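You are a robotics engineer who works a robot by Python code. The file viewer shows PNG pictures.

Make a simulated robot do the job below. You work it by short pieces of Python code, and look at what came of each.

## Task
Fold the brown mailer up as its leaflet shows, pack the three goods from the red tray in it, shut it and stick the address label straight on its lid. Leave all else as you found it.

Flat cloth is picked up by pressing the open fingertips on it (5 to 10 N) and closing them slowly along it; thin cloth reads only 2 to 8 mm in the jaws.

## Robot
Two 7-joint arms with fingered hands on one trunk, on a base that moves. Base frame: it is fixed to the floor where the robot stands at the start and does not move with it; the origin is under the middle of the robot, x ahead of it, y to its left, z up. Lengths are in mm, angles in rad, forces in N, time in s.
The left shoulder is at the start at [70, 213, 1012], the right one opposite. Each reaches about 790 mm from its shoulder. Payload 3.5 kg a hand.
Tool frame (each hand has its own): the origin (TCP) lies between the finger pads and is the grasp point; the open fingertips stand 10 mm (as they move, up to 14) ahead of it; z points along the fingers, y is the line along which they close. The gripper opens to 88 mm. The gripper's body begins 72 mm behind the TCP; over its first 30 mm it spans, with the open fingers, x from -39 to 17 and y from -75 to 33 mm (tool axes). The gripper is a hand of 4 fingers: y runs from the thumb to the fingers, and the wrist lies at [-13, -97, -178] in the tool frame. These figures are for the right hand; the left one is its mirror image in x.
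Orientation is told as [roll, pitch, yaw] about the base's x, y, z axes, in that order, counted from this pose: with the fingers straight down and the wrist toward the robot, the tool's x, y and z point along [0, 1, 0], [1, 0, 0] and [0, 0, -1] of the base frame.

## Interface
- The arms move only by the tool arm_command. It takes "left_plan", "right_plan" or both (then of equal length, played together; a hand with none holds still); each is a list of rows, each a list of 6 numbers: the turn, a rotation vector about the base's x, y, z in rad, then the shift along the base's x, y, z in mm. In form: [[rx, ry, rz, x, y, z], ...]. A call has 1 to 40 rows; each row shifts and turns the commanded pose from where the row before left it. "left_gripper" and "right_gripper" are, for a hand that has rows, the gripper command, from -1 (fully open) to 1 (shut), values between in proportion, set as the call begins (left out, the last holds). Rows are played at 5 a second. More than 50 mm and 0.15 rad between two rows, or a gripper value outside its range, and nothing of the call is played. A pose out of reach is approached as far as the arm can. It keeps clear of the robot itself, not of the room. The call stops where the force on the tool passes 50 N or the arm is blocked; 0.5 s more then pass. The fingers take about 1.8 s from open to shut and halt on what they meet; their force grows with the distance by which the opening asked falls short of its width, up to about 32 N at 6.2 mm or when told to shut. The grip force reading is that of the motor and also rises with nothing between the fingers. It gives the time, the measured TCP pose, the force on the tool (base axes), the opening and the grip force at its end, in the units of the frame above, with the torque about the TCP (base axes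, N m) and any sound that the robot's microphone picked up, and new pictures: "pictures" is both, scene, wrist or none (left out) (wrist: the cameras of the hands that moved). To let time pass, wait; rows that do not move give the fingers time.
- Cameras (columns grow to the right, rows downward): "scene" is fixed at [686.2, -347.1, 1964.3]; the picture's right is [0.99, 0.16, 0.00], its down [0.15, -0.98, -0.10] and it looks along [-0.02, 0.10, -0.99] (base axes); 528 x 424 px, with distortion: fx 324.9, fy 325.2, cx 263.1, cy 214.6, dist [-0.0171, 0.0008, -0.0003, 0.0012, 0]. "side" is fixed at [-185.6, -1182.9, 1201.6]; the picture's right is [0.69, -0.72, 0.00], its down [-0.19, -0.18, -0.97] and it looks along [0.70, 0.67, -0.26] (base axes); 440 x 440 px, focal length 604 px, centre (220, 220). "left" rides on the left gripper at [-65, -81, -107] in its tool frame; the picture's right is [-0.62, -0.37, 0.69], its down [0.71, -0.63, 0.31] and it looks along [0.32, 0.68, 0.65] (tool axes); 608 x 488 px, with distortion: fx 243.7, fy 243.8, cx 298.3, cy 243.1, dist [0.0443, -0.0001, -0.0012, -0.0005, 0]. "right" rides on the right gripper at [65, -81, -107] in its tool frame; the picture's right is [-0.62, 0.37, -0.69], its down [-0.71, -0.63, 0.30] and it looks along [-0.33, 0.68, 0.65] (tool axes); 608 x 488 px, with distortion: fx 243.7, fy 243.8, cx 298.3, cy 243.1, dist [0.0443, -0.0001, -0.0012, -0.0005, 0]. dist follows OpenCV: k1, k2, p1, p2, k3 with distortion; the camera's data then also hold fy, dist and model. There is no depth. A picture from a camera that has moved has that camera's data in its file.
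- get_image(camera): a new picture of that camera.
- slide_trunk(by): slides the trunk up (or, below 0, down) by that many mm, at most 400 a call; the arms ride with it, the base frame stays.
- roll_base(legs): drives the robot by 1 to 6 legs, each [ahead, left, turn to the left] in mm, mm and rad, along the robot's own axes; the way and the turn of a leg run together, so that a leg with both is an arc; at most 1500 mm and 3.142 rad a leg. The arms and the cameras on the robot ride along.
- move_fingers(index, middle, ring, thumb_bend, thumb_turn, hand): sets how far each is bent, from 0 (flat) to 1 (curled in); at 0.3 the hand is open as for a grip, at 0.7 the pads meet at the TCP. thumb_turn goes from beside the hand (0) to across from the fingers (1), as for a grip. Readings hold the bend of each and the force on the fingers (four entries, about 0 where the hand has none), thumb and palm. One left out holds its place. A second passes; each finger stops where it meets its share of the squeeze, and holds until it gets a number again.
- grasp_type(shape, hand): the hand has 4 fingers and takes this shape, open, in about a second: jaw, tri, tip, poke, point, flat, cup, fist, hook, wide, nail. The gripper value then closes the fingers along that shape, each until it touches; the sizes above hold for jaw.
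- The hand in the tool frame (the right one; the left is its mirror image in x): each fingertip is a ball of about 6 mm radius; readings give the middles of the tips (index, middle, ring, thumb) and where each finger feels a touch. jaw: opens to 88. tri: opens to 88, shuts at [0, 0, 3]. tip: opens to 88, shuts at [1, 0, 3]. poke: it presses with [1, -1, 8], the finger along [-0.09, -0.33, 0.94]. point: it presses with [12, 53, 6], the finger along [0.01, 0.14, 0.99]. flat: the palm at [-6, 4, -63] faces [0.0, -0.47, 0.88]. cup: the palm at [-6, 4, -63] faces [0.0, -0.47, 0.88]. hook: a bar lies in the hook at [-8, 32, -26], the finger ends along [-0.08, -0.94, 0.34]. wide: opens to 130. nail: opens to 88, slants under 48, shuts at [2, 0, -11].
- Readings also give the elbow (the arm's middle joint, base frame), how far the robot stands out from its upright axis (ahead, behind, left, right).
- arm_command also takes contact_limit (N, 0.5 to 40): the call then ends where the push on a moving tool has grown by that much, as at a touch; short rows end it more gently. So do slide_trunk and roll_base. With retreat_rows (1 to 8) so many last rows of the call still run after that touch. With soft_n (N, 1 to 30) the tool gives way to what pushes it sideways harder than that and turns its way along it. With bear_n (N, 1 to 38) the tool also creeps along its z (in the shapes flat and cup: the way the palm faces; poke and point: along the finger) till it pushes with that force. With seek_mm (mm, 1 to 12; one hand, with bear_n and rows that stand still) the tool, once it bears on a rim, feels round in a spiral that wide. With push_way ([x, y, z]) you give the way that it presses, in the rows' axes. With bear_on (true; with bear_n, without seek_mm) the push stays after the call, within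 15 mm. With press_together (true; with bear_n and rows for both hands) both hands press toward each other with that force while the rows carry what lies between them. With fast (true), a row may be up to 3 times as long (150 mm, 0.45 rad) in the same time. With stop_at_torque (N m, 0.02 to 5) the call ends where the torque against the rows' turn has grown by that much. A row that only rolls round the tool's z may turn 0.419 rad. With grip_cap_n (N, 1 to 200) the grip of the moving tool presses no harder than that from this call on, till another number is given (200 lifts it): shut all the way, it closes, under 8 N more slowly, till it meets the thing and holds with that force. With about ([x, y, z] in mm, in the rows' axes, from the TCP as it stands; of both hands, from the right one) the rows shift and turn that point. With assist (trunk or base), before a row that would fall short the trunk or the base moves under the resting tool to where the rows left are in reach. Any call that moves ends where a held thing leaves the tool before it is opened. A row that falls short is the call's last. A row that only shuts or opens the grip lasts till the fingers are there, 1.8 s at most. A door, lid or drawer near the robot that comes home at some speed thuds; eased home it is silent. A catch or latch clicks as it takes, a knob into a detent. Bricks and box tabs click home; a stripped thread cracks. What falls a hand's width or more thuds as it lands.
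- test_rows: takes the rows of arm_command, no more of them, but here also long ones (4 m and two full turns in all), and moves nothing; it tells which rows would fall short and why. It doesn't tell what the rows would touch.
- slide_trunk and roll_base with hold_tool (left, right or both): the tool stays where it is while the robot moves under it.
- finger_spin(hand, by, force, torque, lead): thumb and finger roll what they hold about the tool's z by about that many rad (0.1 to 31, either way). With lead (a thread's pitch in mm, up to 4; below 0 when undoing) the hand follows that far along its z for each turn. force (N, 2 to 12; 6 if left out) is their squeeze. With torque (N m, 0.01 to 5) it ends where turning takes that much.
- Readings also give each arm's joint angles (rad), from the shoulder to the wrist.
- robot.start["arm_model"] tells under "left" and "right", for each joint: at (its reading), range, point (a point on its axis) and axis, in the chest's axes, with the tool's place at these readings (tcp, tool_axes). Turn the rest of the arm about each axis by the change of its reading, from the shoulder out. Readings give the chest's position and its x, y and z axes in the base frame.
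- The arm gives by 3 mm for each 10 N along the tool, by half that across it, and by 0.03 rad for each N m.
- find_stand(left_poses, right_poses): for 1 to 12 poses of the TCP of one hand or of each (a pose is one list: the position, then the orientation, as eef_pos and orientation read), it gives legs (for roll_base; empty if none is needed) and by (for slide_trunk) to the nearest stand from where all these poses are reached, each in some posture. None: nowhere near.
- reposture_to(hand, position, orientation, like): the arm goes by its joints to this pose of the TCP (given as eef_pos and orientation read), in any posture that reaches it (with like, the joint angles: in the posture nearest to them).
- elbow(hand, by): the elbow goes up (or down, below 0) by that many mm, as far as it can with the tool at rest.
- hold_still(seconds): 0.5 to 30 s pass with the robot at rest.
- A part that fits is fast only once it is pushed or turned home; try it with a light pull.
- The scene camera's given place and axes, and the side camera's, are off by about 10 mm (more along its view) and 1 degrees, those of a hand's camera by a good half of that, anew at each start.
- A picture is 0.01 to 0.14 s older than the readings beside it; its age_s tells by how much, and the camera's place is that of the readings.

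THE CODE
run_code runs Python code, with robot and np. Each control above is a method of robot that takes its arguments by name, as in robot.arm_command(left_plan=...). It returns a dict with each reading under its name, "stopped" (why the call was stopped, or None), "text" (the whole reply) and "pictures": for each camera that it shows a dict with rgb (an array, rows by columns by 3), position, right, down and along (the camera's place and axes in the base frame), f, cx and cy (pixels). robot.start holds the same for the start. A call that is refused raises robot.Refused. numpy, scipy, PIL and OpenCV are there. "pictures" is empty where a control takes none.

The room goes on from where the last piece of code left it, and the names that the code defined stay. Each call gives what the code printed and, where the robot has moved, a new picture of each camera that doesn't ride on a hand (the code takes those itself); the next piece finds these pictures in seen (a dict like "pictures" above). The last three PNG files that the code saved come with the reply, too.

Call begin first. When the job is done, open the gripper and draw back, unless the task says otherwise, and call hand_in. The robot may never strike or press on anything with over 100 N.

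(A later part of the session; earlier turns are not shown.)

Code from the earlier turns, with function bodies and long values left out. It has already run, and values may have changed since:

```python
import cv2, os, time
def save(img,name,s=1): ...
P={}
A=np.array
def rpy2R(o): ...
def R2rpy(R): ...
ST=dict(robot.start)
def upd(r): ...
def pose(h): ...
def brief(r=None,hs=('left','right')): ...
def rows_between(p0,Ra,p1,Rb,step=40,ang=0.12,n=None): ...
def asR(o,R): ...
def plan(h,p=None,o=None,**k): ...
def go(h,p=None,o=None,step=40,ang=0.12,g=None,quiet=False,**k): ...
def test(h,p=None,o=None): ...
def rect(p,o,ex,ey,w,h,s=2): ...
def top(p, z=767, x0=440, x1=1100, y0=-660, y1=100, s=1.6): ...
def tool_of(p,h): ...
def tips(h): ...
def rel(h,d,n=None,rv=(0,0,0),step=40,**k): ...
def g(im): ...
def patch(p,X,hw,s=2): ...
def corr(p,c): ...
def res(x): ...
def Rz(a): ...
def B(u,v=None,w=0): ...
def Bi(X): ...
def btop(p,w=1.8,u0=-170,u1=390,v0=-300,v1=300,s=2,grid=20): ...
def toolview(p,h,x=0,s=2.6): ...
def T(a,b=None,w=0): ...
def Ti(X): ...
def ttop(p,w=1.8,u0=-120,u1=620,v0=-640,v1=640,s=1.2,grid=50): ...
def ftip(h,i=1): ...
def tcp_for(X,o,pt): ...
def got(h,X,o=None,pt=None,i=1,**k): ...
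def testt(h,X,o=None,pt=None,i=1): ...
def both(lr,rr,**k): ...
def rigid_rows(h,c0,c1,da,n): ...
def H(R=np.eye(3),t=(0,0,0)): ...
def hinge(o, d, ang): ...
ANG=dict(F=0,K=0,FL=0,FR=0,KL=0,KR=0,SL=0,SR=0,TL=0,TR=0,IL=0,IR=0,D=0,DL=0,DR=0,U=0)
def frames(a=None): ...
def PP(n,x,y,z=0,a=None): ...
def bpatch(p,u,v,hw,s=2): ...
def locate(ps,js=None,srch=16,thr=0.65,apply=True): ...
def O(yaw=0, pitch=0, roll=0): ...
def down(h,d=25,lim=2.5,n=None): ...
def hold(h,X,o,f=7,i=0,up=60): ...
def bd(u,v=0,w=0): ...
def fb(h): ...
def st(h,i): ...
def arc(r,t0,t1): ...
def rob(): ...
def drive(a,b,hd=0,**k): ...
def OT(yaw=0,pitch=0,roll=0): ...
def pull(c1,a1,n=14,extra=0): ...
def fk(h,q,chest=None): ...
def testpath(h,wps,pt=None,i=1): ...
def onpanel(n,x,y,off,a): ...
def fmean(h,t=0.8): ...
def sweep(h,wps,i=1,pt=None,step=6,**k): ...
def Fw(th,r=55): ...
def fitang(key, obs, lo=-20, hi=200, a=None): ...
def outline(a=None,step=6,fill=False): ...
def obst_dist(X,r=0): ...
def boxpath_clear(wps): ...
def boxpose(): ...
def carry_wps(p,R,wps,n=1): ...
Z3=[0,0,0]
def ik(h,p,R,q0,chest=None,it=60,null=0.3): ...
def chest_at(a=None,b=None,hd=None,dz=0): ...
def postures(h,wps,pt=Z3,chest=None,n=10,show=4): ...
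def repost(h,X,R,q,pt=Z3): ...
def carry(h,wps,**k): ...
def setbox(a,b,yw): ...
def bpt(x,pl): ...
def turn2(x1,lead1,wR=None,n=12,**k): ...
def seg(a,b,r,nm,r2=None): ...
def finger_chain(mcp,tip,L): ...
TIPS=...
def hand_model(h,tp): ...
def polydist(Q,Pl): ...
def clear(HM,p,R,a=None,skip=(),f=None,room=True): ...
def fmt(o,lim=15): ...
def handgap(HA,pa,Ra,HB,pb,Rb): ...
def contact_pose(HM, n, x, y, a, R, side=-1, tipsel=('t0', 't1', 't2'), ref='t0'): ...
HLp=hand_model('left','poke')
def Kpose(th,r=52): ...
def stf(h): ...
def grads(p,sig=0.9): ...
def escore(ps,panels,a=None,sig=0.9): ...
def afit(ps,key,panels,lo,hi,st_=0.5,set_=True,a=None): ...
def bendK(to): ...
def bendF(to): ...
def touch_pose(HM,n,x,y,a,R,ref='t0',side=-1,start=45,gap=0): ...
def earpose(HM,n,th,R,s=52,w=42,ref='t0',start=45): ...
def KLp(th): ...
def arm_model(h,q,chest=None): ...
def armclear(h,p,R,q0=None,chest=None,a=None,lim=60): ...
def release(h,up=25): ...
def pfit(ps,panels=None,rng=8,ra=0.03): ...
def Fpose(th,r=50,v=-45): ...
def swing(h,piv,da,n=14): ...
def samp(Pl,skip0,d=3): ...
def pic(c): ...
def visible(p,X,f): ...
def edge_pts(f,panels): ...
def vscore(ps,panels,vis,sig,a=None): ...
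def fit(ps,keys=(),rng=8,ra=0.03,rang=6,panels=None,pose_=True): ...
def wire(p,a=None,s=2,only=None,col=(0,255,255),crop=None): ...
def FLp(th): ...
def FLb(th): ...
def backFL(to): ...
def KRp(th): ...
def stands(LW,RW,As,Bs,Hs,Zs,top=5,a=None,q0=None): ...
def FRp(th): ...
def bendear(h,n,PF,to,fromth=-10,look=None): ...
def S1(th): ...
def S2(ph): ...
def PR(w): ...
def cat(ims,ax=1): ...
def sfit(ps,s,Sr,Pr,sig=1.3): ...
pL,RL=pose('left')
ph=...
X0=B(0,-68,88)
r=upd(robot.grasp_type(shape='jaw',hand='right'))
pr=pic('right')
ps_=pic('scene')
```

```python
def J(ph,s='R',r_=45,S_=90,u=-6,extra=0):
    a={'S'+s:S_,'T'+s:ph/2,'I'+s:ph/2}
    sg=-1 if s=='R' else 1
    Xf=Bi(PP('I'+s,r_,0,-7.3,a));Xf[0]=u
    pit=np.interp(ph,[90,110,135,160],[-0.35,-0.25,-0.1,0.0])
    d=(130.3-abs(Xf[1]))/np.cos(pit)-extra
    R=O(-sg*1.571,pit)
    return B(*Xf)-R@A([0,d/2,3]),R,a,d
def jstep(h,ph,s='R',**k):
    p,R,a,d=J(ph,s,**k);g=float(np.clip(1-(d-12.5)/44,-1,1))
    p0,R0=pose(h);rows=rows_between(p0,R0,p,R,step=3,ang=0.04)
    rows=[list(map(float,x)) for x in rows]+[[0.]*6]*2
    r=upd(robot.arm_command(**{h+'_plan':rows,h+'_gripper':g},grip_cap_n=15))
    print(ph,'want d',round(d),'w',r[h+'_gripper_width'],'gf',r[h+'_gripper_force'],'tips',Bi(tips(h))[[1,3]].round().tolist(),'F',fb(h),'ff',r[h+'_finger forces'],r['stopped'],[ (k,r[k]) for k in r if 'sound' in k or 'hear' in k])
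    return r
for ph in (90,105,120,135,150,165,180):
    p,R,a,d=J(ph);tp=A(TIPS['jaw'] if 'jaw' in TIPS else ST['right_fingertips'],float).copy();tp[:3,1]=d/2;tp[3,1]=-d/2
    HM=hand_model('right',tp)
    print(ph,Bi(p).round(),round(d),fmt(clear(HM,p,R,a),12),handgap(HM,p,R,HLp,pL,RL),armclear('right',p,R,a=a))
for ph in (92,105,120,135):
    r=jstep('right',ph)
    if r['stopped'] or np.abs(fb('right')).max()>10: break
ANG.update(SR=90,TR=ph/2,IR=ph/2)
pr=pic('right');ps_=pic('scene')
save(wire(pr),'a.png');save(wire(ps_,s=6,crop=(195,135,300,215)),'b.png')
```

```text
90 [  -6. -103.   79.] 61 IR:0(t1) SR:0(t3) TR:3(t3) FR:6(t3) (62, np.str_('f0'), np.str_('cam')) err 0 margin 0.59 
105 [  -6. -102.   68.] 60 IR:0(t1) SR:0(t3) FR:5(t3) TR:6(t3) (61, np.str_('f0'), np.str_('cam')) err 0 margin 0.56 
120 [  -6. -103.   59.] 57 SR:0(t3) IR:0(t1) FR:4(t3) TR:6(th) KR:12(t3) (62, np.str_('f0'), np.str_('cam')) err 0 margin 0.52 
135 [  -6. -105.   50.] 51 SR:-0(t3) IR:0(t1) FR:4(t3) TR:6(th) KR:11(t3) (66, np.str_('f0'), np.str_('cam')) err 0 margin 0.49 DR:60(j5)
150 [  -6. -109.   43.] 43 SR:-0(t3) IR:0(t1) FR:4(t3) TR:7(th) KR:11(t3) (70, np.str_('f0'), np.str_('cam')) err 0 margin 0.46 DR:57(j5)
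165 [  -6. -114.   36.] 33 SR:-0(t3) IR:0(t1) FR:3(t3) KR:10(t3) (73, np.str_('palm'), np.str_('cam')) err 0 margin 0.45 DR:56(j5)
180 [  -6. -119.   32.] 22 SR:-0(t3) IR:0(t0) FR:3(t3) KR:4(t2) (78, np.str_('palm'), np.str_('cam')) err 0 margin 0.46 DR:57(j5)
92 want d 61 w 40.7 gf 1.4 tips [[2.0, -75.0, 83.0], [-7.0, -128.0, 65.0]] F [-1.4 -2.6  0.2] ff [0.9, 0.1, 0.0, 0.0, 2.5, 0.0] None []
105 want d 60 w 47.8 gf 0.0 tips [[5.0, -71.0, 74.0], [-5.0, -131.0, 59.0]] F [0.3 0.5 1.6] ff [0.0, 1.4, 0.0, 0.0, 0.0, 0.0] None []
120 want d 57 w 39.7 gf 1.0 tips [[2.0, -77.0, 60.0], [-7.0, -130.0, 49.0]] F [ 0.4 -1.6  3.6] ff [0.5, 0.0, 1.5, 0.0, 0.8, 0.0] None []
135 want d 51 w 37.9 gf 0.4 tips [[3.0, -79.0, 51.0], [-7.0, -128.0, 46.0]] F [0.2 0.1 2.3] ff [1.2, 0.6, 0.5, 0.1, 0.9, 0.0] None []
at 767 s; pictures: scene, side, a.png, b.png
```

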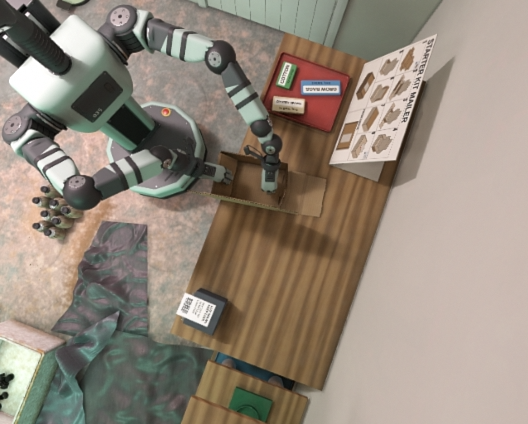

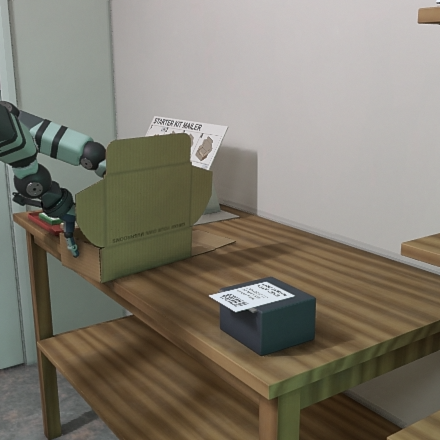

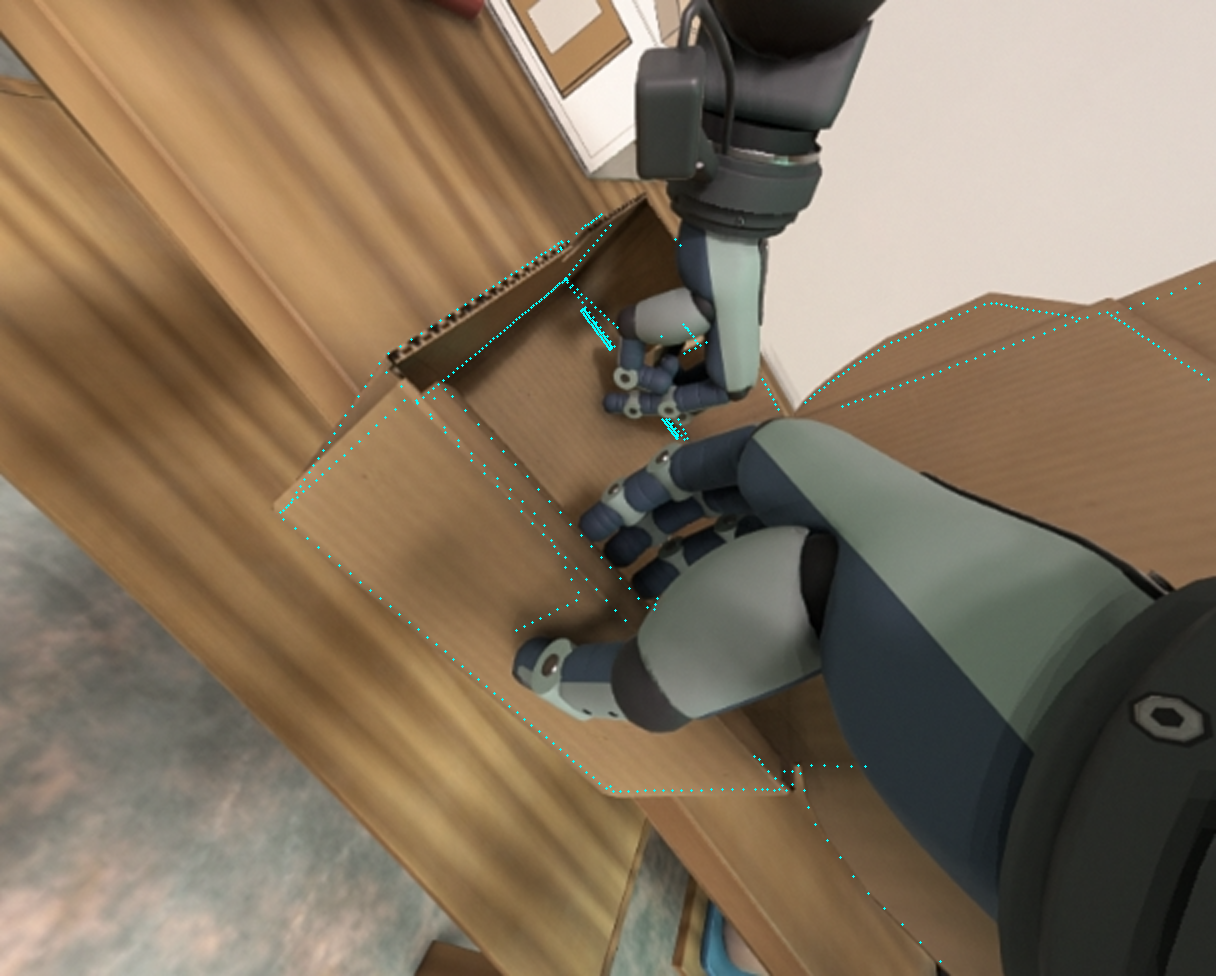

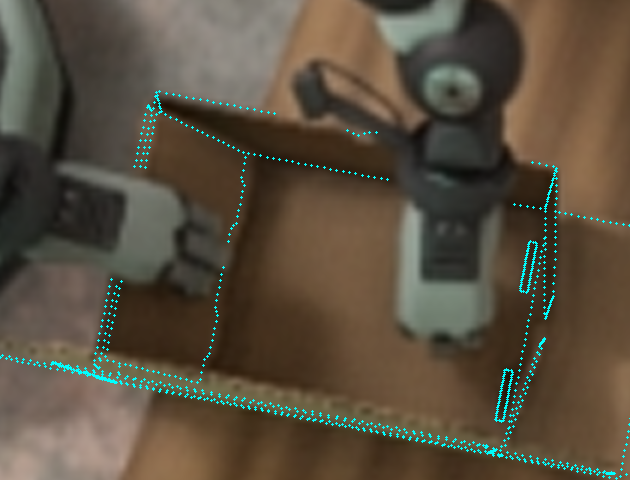

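```python
for ph in (150,163,173):
    r=jstep('right',ph)
    if r['stopped'] or np.abs(fb('right')).max()>10: break
print(r['text'][-900:])
ANG.update(SR=90,TR=ph/2,IR=ph/2,F=88,K=88)
pr=pic('right');ps_=pic('scene')
save(wire(pr),'a.png');save(wire(ps_,s=6,crop=(195,135,300,215)),'b.png')
```

```text
150 want d 43 w 28.3 gf 2.2 tips [[5.0, -89.0, 41.0], [-5.0, -129.0, 41.0]] F [-0.4 -2.   2.8] ff [1.9, 0.3, 0.1, 0.1, 3.5, 0.0] None []
163 want d 34 w 21.7 gf 4.9 tips [[3.0, -96.0, 37.0], [-6.0, -128.0, 37.0]] F [ 2.4 -1.9  6.5] ff [4.2, 1.4, 0.8, 0.0, 8.0, 0.1] None []
173 want d 27 w 21.7 gf 14.7 tips [[4.0, -97.0, 35.0], [-6.0, -128.0, 35.0]] F [ 1.4  1.7 14.5] ff [10.1, 4.2, 1.9, 0.0, 12.8, 0.1] None []
-0.004, -0.044]
right_force: [1.6, -1.5, 14.5]
right_mean force: [0.86, -1.2, 14.04]
right_ft_torque: [-0.01, -0.07, 0.07]
right_gripper_width: 21.7
right_gripper_force: 14.7
right_shape: jaw
right_bend: [0.63, 0.62, 0.63, 0.61, 1.0]
right_finger forces: [10.1, 4.2, 1.9, 0.0, 12.8, 0.1]
right_fingertips: [[5.2, 15.2, 3.3], [-9.7, 16.4, 1.3], [-22.7, 14.8, -0.5], [0.2, -13.9, 1.7]]
right_touch: [[4.2, 12.7, 3.7], [-9.5, 11.5, 3.9], [-22.3, 10.8, 1.2], [-0.1, -9.9, 1.9]]
right_joint angles: [1.894, 0.049, 1.091, 1.635, 0.768, 0.276, -0.515]
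right_elbow: [223.6, -272.1, 1129.7]
right joints allow a turn about the tool's z of: [0.873, -2.094]
trunk travel left (down, up): [-612.0, 228.0]
robot x, y, heading: [30.4, 91.7, -0.574]
stands out: [706.0, 265.0, 392.0, 280.0]
chest position: [33.0, 88.3, 1048.7]
chest axes: [[0.8416, -0.54, -0.0001], [0.54, 0.8416, 0.0009], [-0.0004, -0.0008, 1.0]]
at 772 s; pictures: scene, side, a.png, b.png
```

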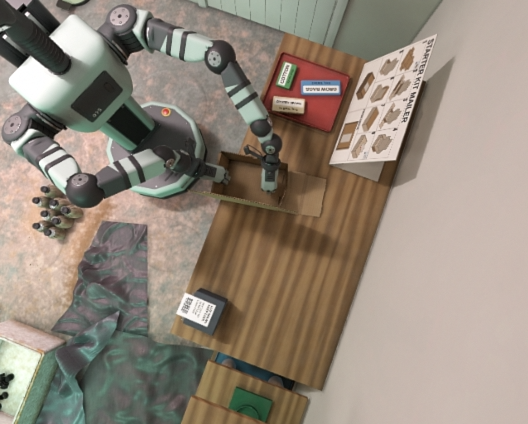

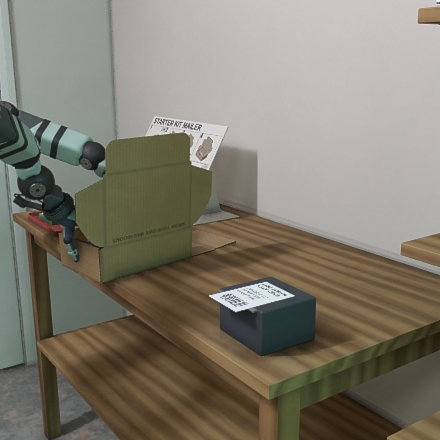

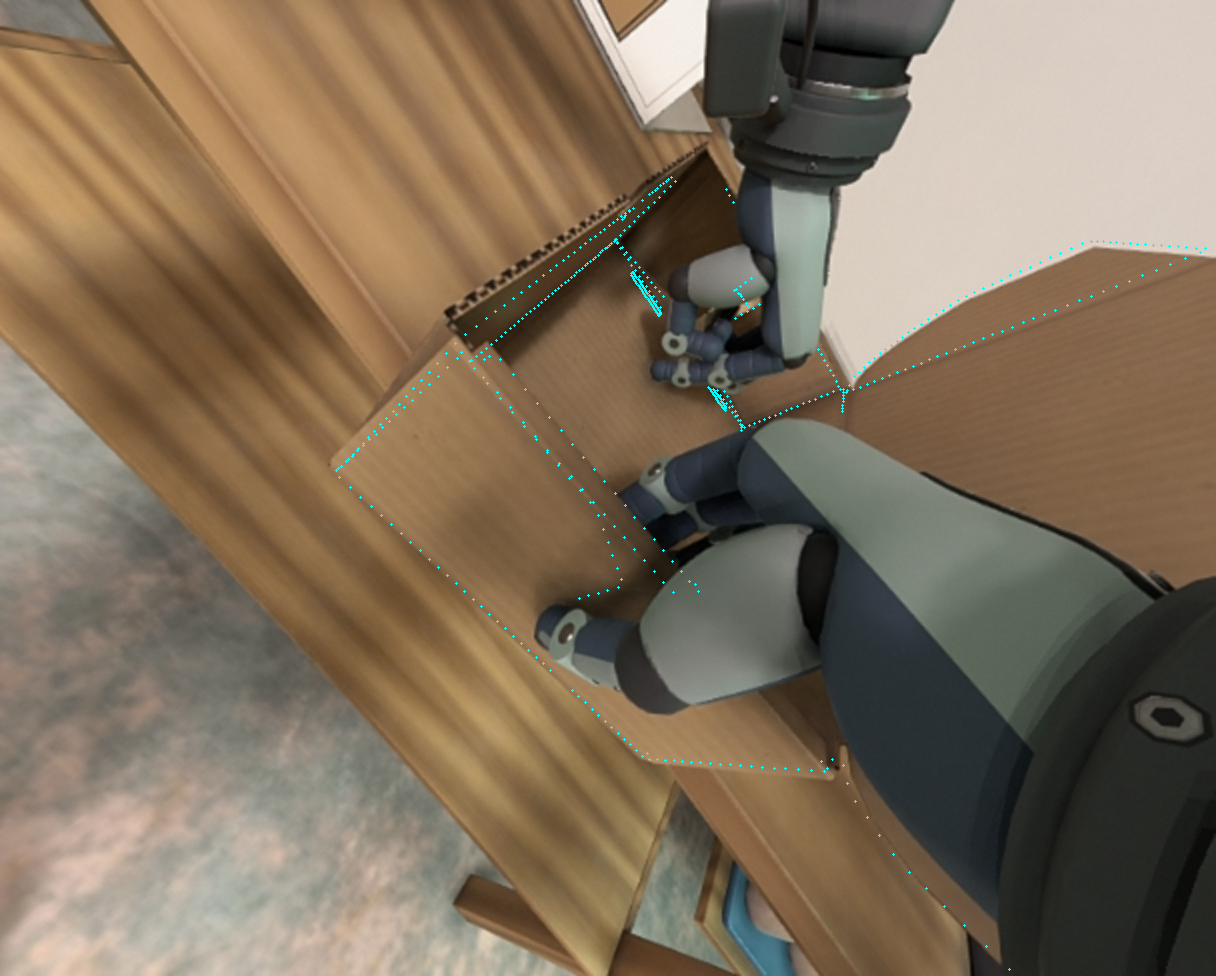

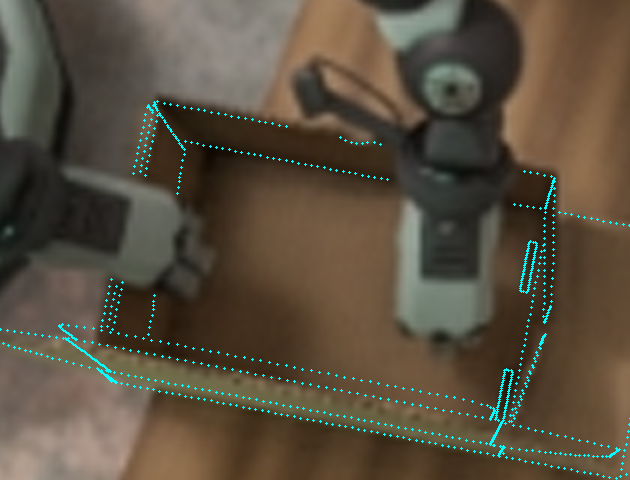

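```python
def snd(r): return [l for l in r['text'].split('\n') if any(w in l.lower() for w in('sound','click','thud','hear','crack','microphone'))]
def show(h,r): print('w',r[h+'_gripper_width'],'gf',r[h+'_gripper_force'],'tips',Bi(tips(h))[[1,3]].round().tolist(),'F',fb(h),'ff',r[h+'_finger forces'],r['stopped'],snd(r))
r=rel('right',[0,0,3],n=4);show('right',r)
r=rel('right',[0,0,2],n=4);show('right',r)
r=rel('right',bd(0,-2,0),n=5,right_gripper=0.8,grip_cap_n=20);show('right',r)
```

```text
w 21.2 gf 15.0 tips [[3.0, -98.0, 35.0], [-6.0, -128.0, 35.0]] F [ 0.2  2.5 10.9] ff [9.9, 4.6, 1.8, 0.0, 12.1, 0.0] None []
w 21.1 gf 14.8 tips [[4.0, -98.0, 36.0], [-6.0, -128.0, 37.0]] F [0.1 1.1 6.7] ff [9.1, 4.1, 1.6, 0.0, 12.1, 0.0] None []
w 19.2 gf 20.3 tips [[2.0, -99.0, 33.0], [-6.0, -128.0, 34.0]] F [2.7 6.2 7.6] ff [13.7, 7.0, 2.4, 0.1, 16.0, 0.0] None []
at 775 s; pictures: scene, side
```

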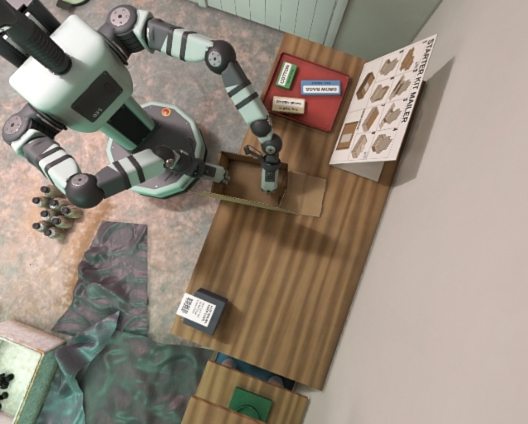

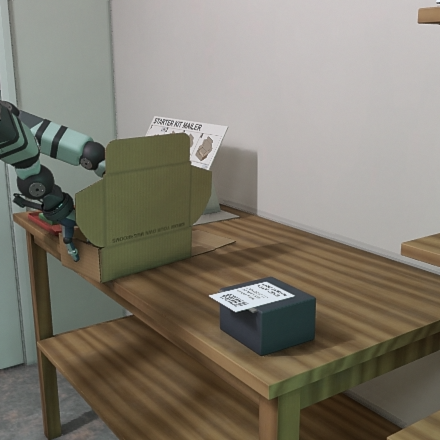

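```python
r=rel('right',bd(0.5,2.5,3),n=5);show('right',r)
release('left');show('right',fmean('right'))
pL,RL=pose('left');print(Bi(pL),ST['left_joint angles'])
def camview(h,p,R):
    q=P[h];p0,R0=pose(h)
    return p+R@A([-65 if h=='left' else 65,-81,-107.]),R@A([0.32 if h=='left' else -0.33,0.68,0.65])
for yw in (0.15,-0.3,-0.7,-1.0,-1.3):
  for X in (B(-10,40,60),B(-10,20,80)):
    R=O(yw,0.0);c,d=camview('left',X,R);t=B(0,-105,5)-c;t/=np.linalg.norm(t)
    print(yw,Bi(X).round(),Bi(c).round(),'angle',np.degrees(np.arccos(t@d/np.linalg.norm(d))).round(),fmt(clear(HLp,X,R),25),handgap(HLp,X,R,hand_model('right',ST['right_fingertips']),*pose('right')),armclear('left',X,R))
```

```text
w 19.1 gf 19.7 tips [[3.0, -99.0, 35.0], [-6.0, -128.0, 34.0]] F [0.6 3.4 2.9] ff [11.9, 5.5, 1.8, 0.0, 15.7, 0.0] None []
w 17.7 gf 20.1 tips [[3.0, -100.0, 34.0], [-7.0, -127.0, 35.0]] F [ 1.8 -0.2  6. ] ff [10.2, 5.6, 1.2, 0.0, 16.8, 0.0] None []
[-8.038 58.216 16.1  ] [1.758, 0.463, 0.836, 1.047, 0.276, -0.501, -1.44]
0.15 [-10.  40.  60.] [-80. -36. 167.] angle 49.0  (82, np.str_('cam'), np.str_('palm')) err 0 margin 0.85 
0.15 [-10.  20.  80.] [-80. -56. 187.] angle 43.0  (83, np.str_('cam'), np.str_('palm')) err 0 margin 0.89 
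-0.3 [-10.  40.  60.] [-107.    2.  167.] angle 38.0  (96, np.str_('f0'), np.str_('f1')) err 0 margin 0.73 
-0.3 [-10.  20.  80.] [-107.  -18.  187.] angle 34.0  (82, np.str_('f0'), np.str_('f1')) err 0 margin 0.77 
-0.7 [-10.  40.  60.] [-114.   42.  167.] angle 28.0  (90, np.str_('f0'), np.str_('f1')) err 9 margin 0.07 
-0.7 [-10.  20.  80.] [-114.   22.  187.] angle 25.0  (76, np.str_('f0'), np.str_('f1')) err 0 margin 0.56 
-1.0 [-10.  40.  60.] [-108.   73.  167.] angle 21.0  (87, np.str_('f0'), np.str_('f1')) err 46 margin 0.49 
-1.0 [-10.  20.  80.] [-108.   53.  187.] angle 18.0  (73, np.str_('f0'), np.str_('f1')) err 19 margin 0.00 
-1.3 [-10.  40.  60.] [-94. 101. 167.] angle 14.0  (85, np.str_('f1'), np.str_('f1')) err 69 margin 0.35 
-1.3 [-10.  20.  80.] [-94.  81. 187.] angle 10.0  (70, np.str_('f1'), np.str_('f1')) err 49 margin 0.33
at 781 s; pictures: scene, side
```

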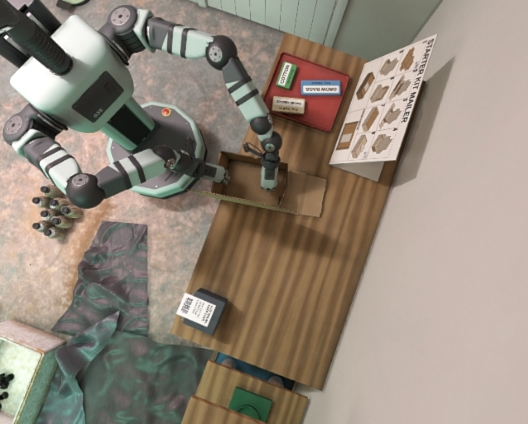

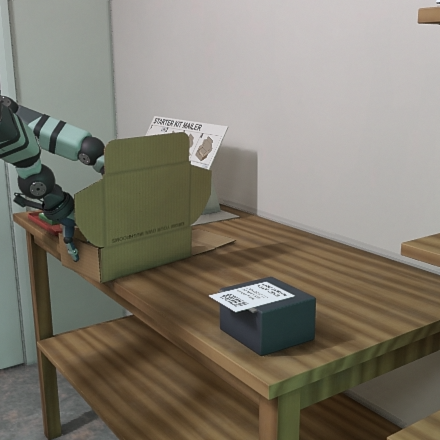

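```python
W=[(B(-8,40,55),O(0.1,-0.03)),(B(0,20,70),O(-0.55,0.0))]
if testpath('left',W,pt=Z3): sweep('left',W,pt=Z3,step=15)
pl=pic('left');ANG.update(SR=90,TR=84,IR=84,F=86,K=88)
fit([pl],['F','K'],rng=5,ra=0.02,rang=5)
save(wire(pl),'a.png');save(cv2.resize(pl['rgb'],None,fx=2,fy=2,interpolation=cv2.INTER_CUBIC),'b.png')
```

```text
left every row is in reach
shift [ 0.938  3.362 -0.014] pose [83.105 -3.965 -1.424] {'F': 83.6, 'K': 88.2} score 55.7
at 784 s; pictures: scene, side, a.png, b.png
```

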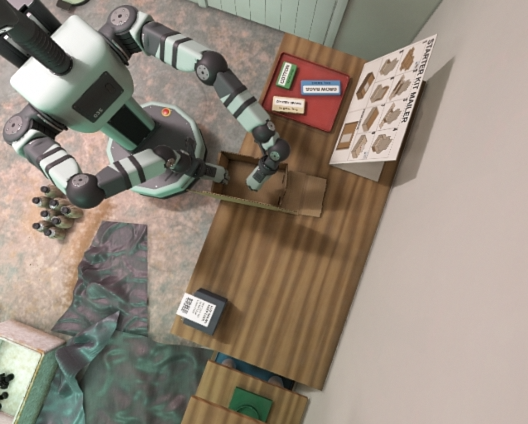

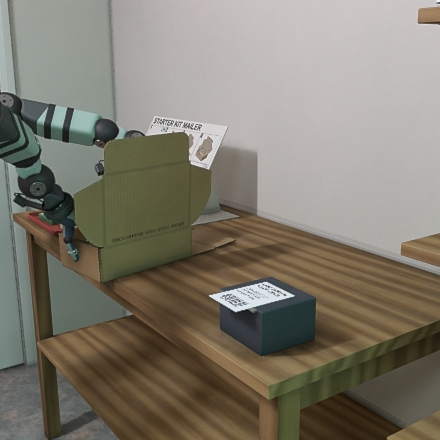

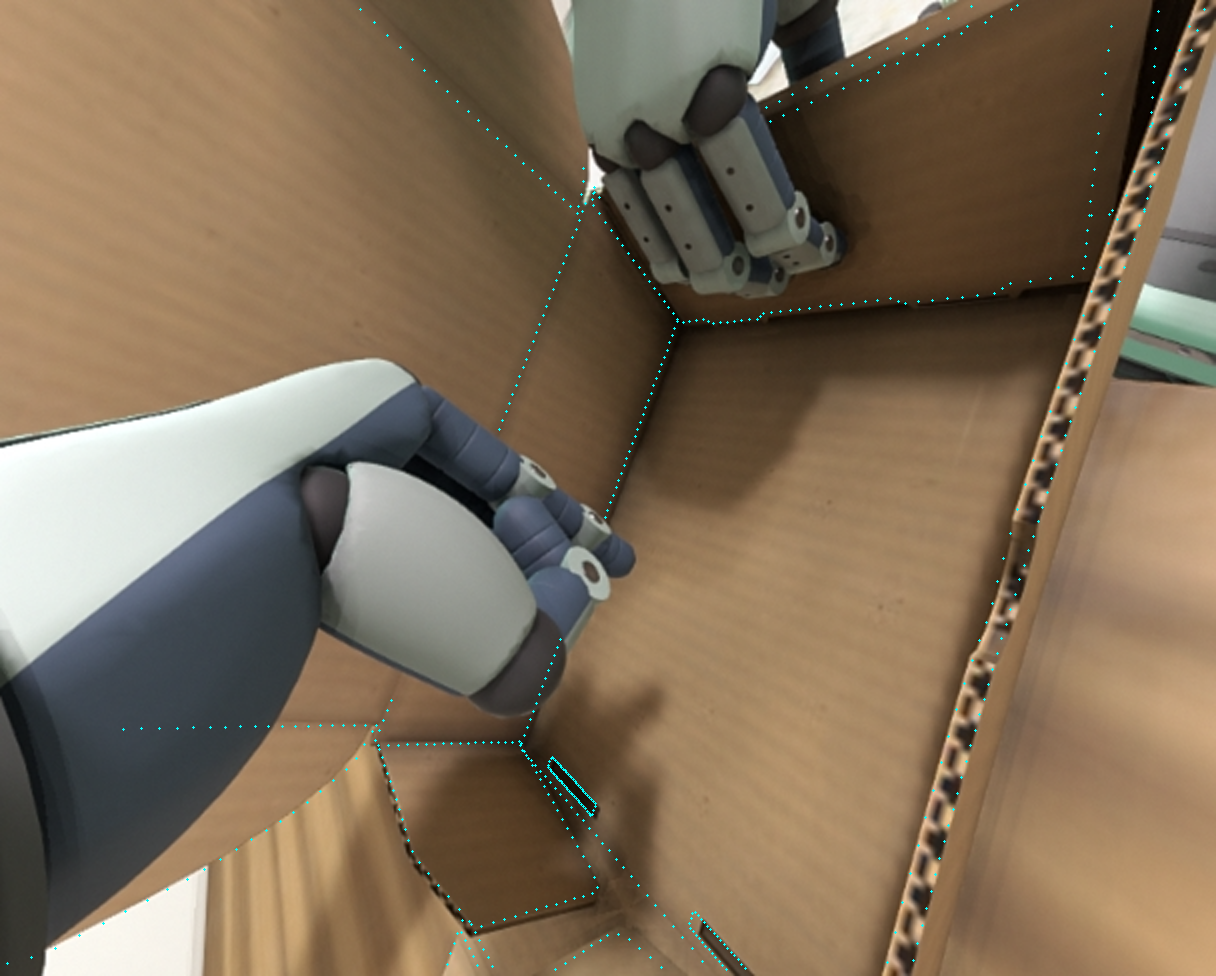

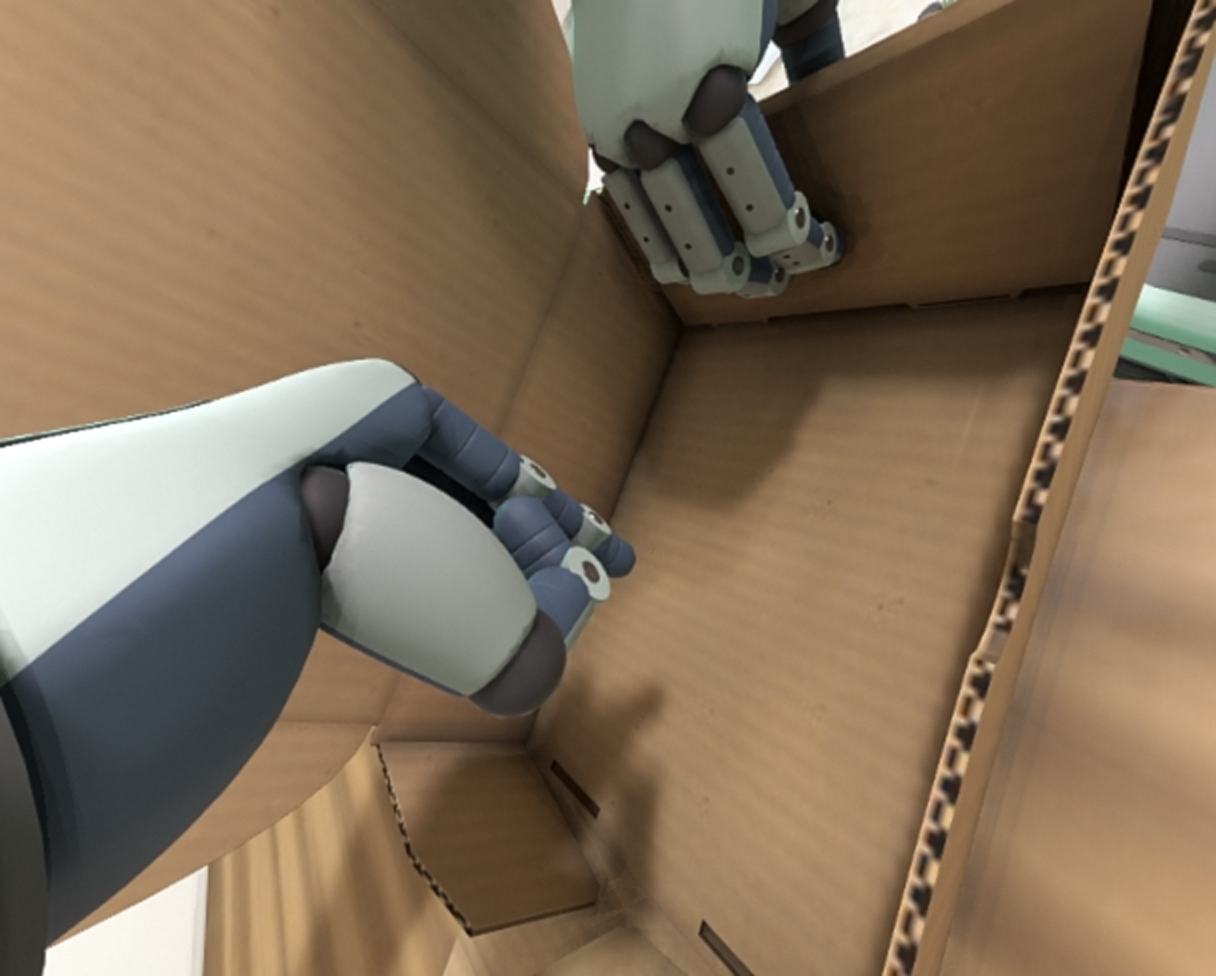

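```python
r=rel('right',bd(0,0,3),n=4);show('right',r)
r=rel('right',bd(0,0,0),n=5,right_gripper=0.85,grip_cap_n=26);show('right',r)
r=rel('right',bd(0,0,0),n=5,right_gripper=0.9,grip_cap_n=200);show('right',r)
pl=pic('left');save(cv2.resize(pl['rgb'],None,fx=2,fy=2,interpolation=cv2.INTER_CUBIC),'b.png')
```

```text
w 16.5 gf 19.7 tips [[5.0, -106.0, 38.0], [-5.0, -132.0, 38.0]] F [ 0.1  0.2 -0.3] ff [9.2, 4.7, 1.1, 0.1, 14.8, 0.0] None []
w 13.6 gf 26.3 tips [[5.0, -109.0, 39.0], [-5.0, -132.0, 40.0]] F [-0.6  0.4  0. ] ff [12.6, 6.1, 1.0, 0.1, 19.9, 0.0] None []
w 8.9 gf 22.6 tips [[5.0, -111.0, 39.0], [-4.0, -127.0, 40.0]] F [-0.1  1.  -0.7] ff [13.0, 6.5, 0.7, 0.0, 18.2, 0.0] None []
at 788 s; pictures: scene, side, b.png
```

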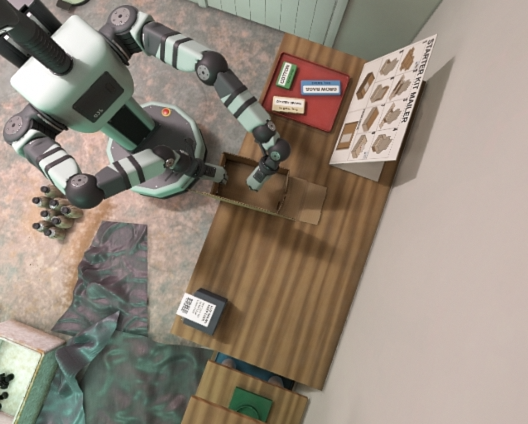

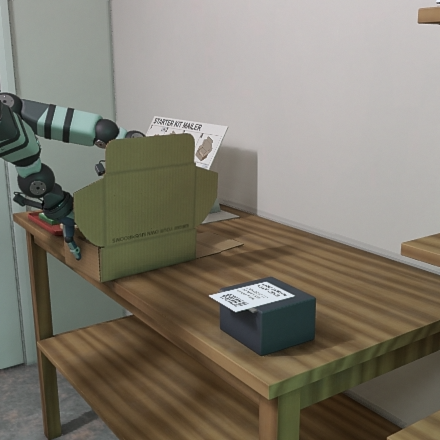

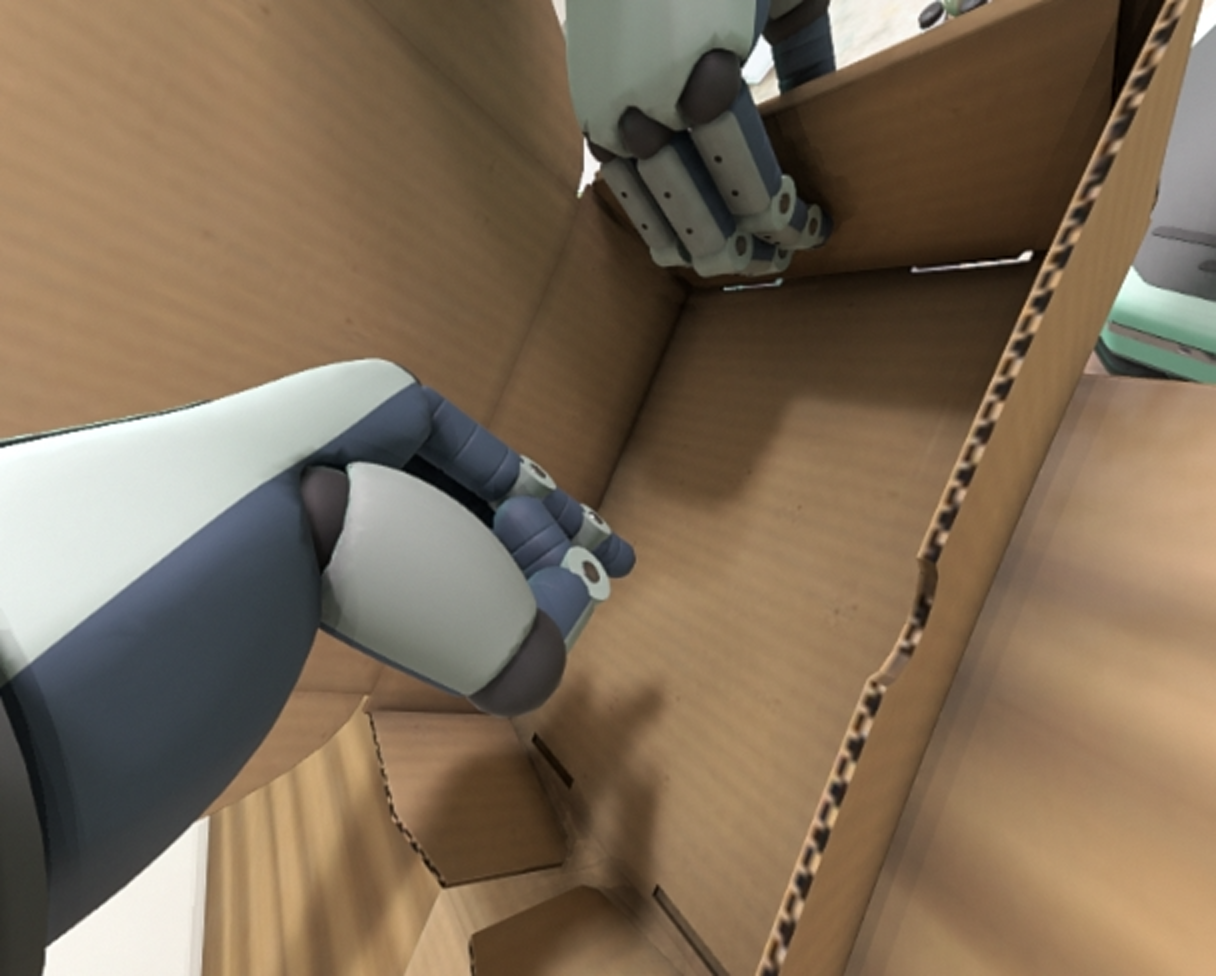

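```python
print(r['text'][:700]);print([k for k in r if not k.startswith(('left','right'))])
save(cv2.resize(pl['rgb'][100:170,330:550],None,fx=6,fy=6,interpolation=cv2.INTER_CUBIC),'a.png')
ANG.update(TR=90,IR=90)
fit([pl],['F','K'],rng=10,ra=0.08,rang=5);fit([pl],['F','K'],rng=4,ra=0.02,rang=5)
save(wire(pl),'b.png')
```

```text
t: 788.4
left_eef_pos: [637.7, -132.1, 830.6]
left_orientation: [-0.003, -0.003, -2.16]
left_force: [-0.6, -0.4, -0.2]
left_mean force: [0.25, -0.02, 0.08]
left_ft_torque: [0.02, -0.02, -0.01]
left_gripper_width: 0.1
left_gripper_force: 0.0
left_shape: poke
left_bend: [0.71, 0.93, 0.95, 1.0, 1.0]
left_finger forces: [0.0, 0.1, 0.0, 0.0, 0.0, 0.0]
left_fingertips: [[-1.7, -0.3, 1.9], [8.0, -2.6, -40.5], [21.1, -5.6, -46.0], [-4.9, -3.2, -35.1]]
left_joint angles: [1.794, 0.251, 0.654, 0.71, 0.124, -1.197, -1.759]
left_elbow: [477.9, 123.6, 1092.4]
right_eef_pos: [499.1, -120.6, 800.0]
right_orientation: [0.003, 0.007, -0.041]
right_force: [1.0, 0.0, -0.7]
right_mean force: [-0.16, 0.06, 0.2]

['stopped', 'text', 't', 'trunk travel left (down, up)', 'robot x, y, heading', 'stands out', 'chest position', 'chest axes', 'pictures']
shift [ 3.325  1.45  -0.08 ] pose [85.026 -7.042 -1.504] {'F': 80.8, 'K': 87.0} score 61.7
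shift [ 0.95  -0.45   0.017] pose [84.641 -8.02  -1.487] {'F': 79.8, 'K': 87.4} score 69.8
at 788 s; pictures: a.png, b.png
```

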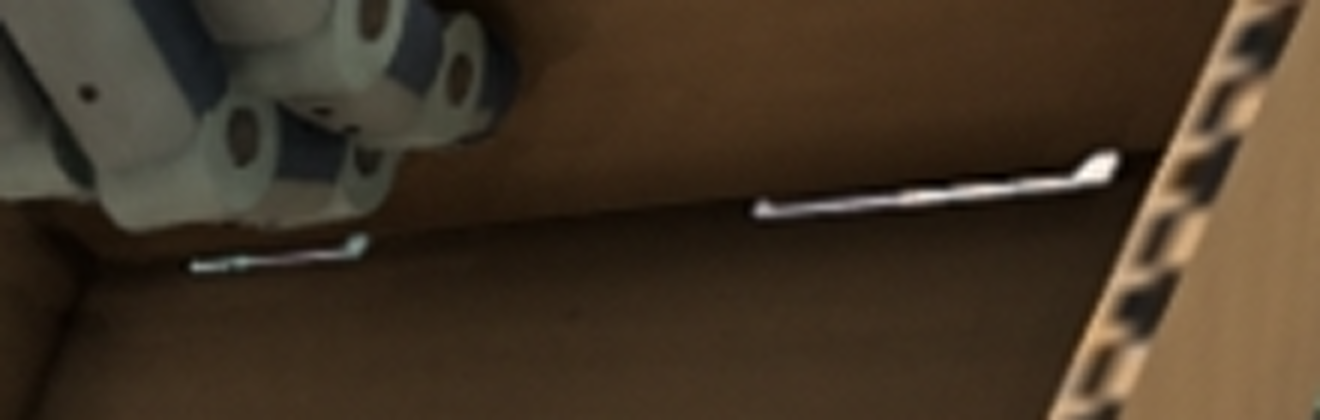

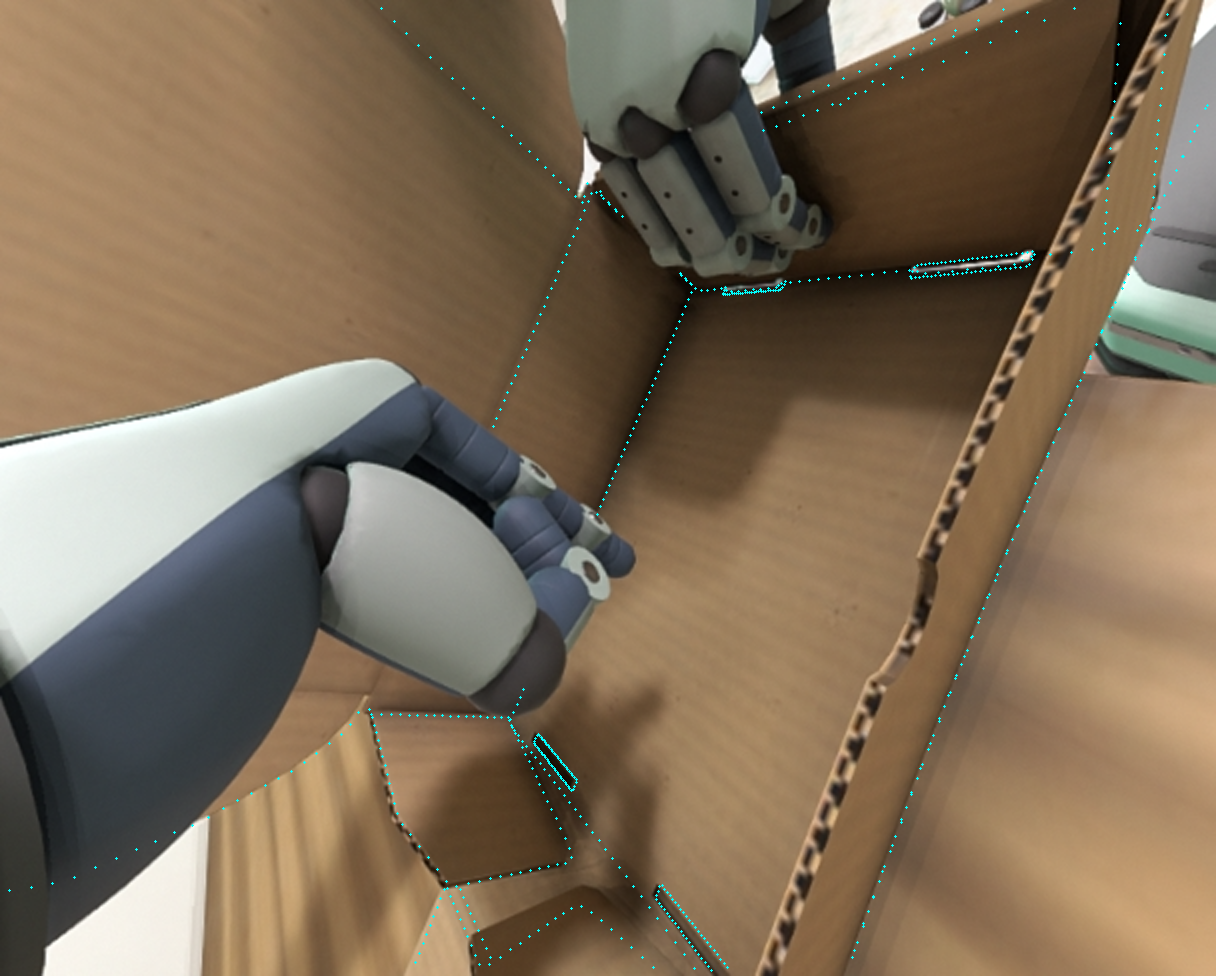

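```python
r=rel('right',bd(0,0,0),n=6,right_gripper=1.0);show('right',r);print([k for k in r if not k.startswith(('left','right'))])
pl=pic('left');pr=pic('right')
fit([pl,pr],['F','K'],rng=4,ra=0.02,rang=5)
save(cv2.resize(pl['rgb'][0:170,280:608],None,fx=4,fy=4,interpolation=cv2.INTER_CUBIC),'a.png')
save(wire(pr),'b.png')
```

```text
w 7.5 gf 31.7 tips [[6.0, -112.0, 38.0], [-1.0, -129.0, 40.0]] F [-1.2 -0.  -0.3] ff [17.4, 8.6, 1.7, 0.1, 27.7, 0.1] None []
['stopped', 'text', 't', 'trunk travel left (down, up)', 'robot x, y, heading', 'stands out', 'chest position', 'chest axes', 'pictures']
shift [ 3.15  -3.79  -0.009] pose [ 81.129 -11.477  -1.496] {'F': 84.9, 'K': 86.7} score 107.2
at 790 s; pictures: scene, side, a.png, b.png
```

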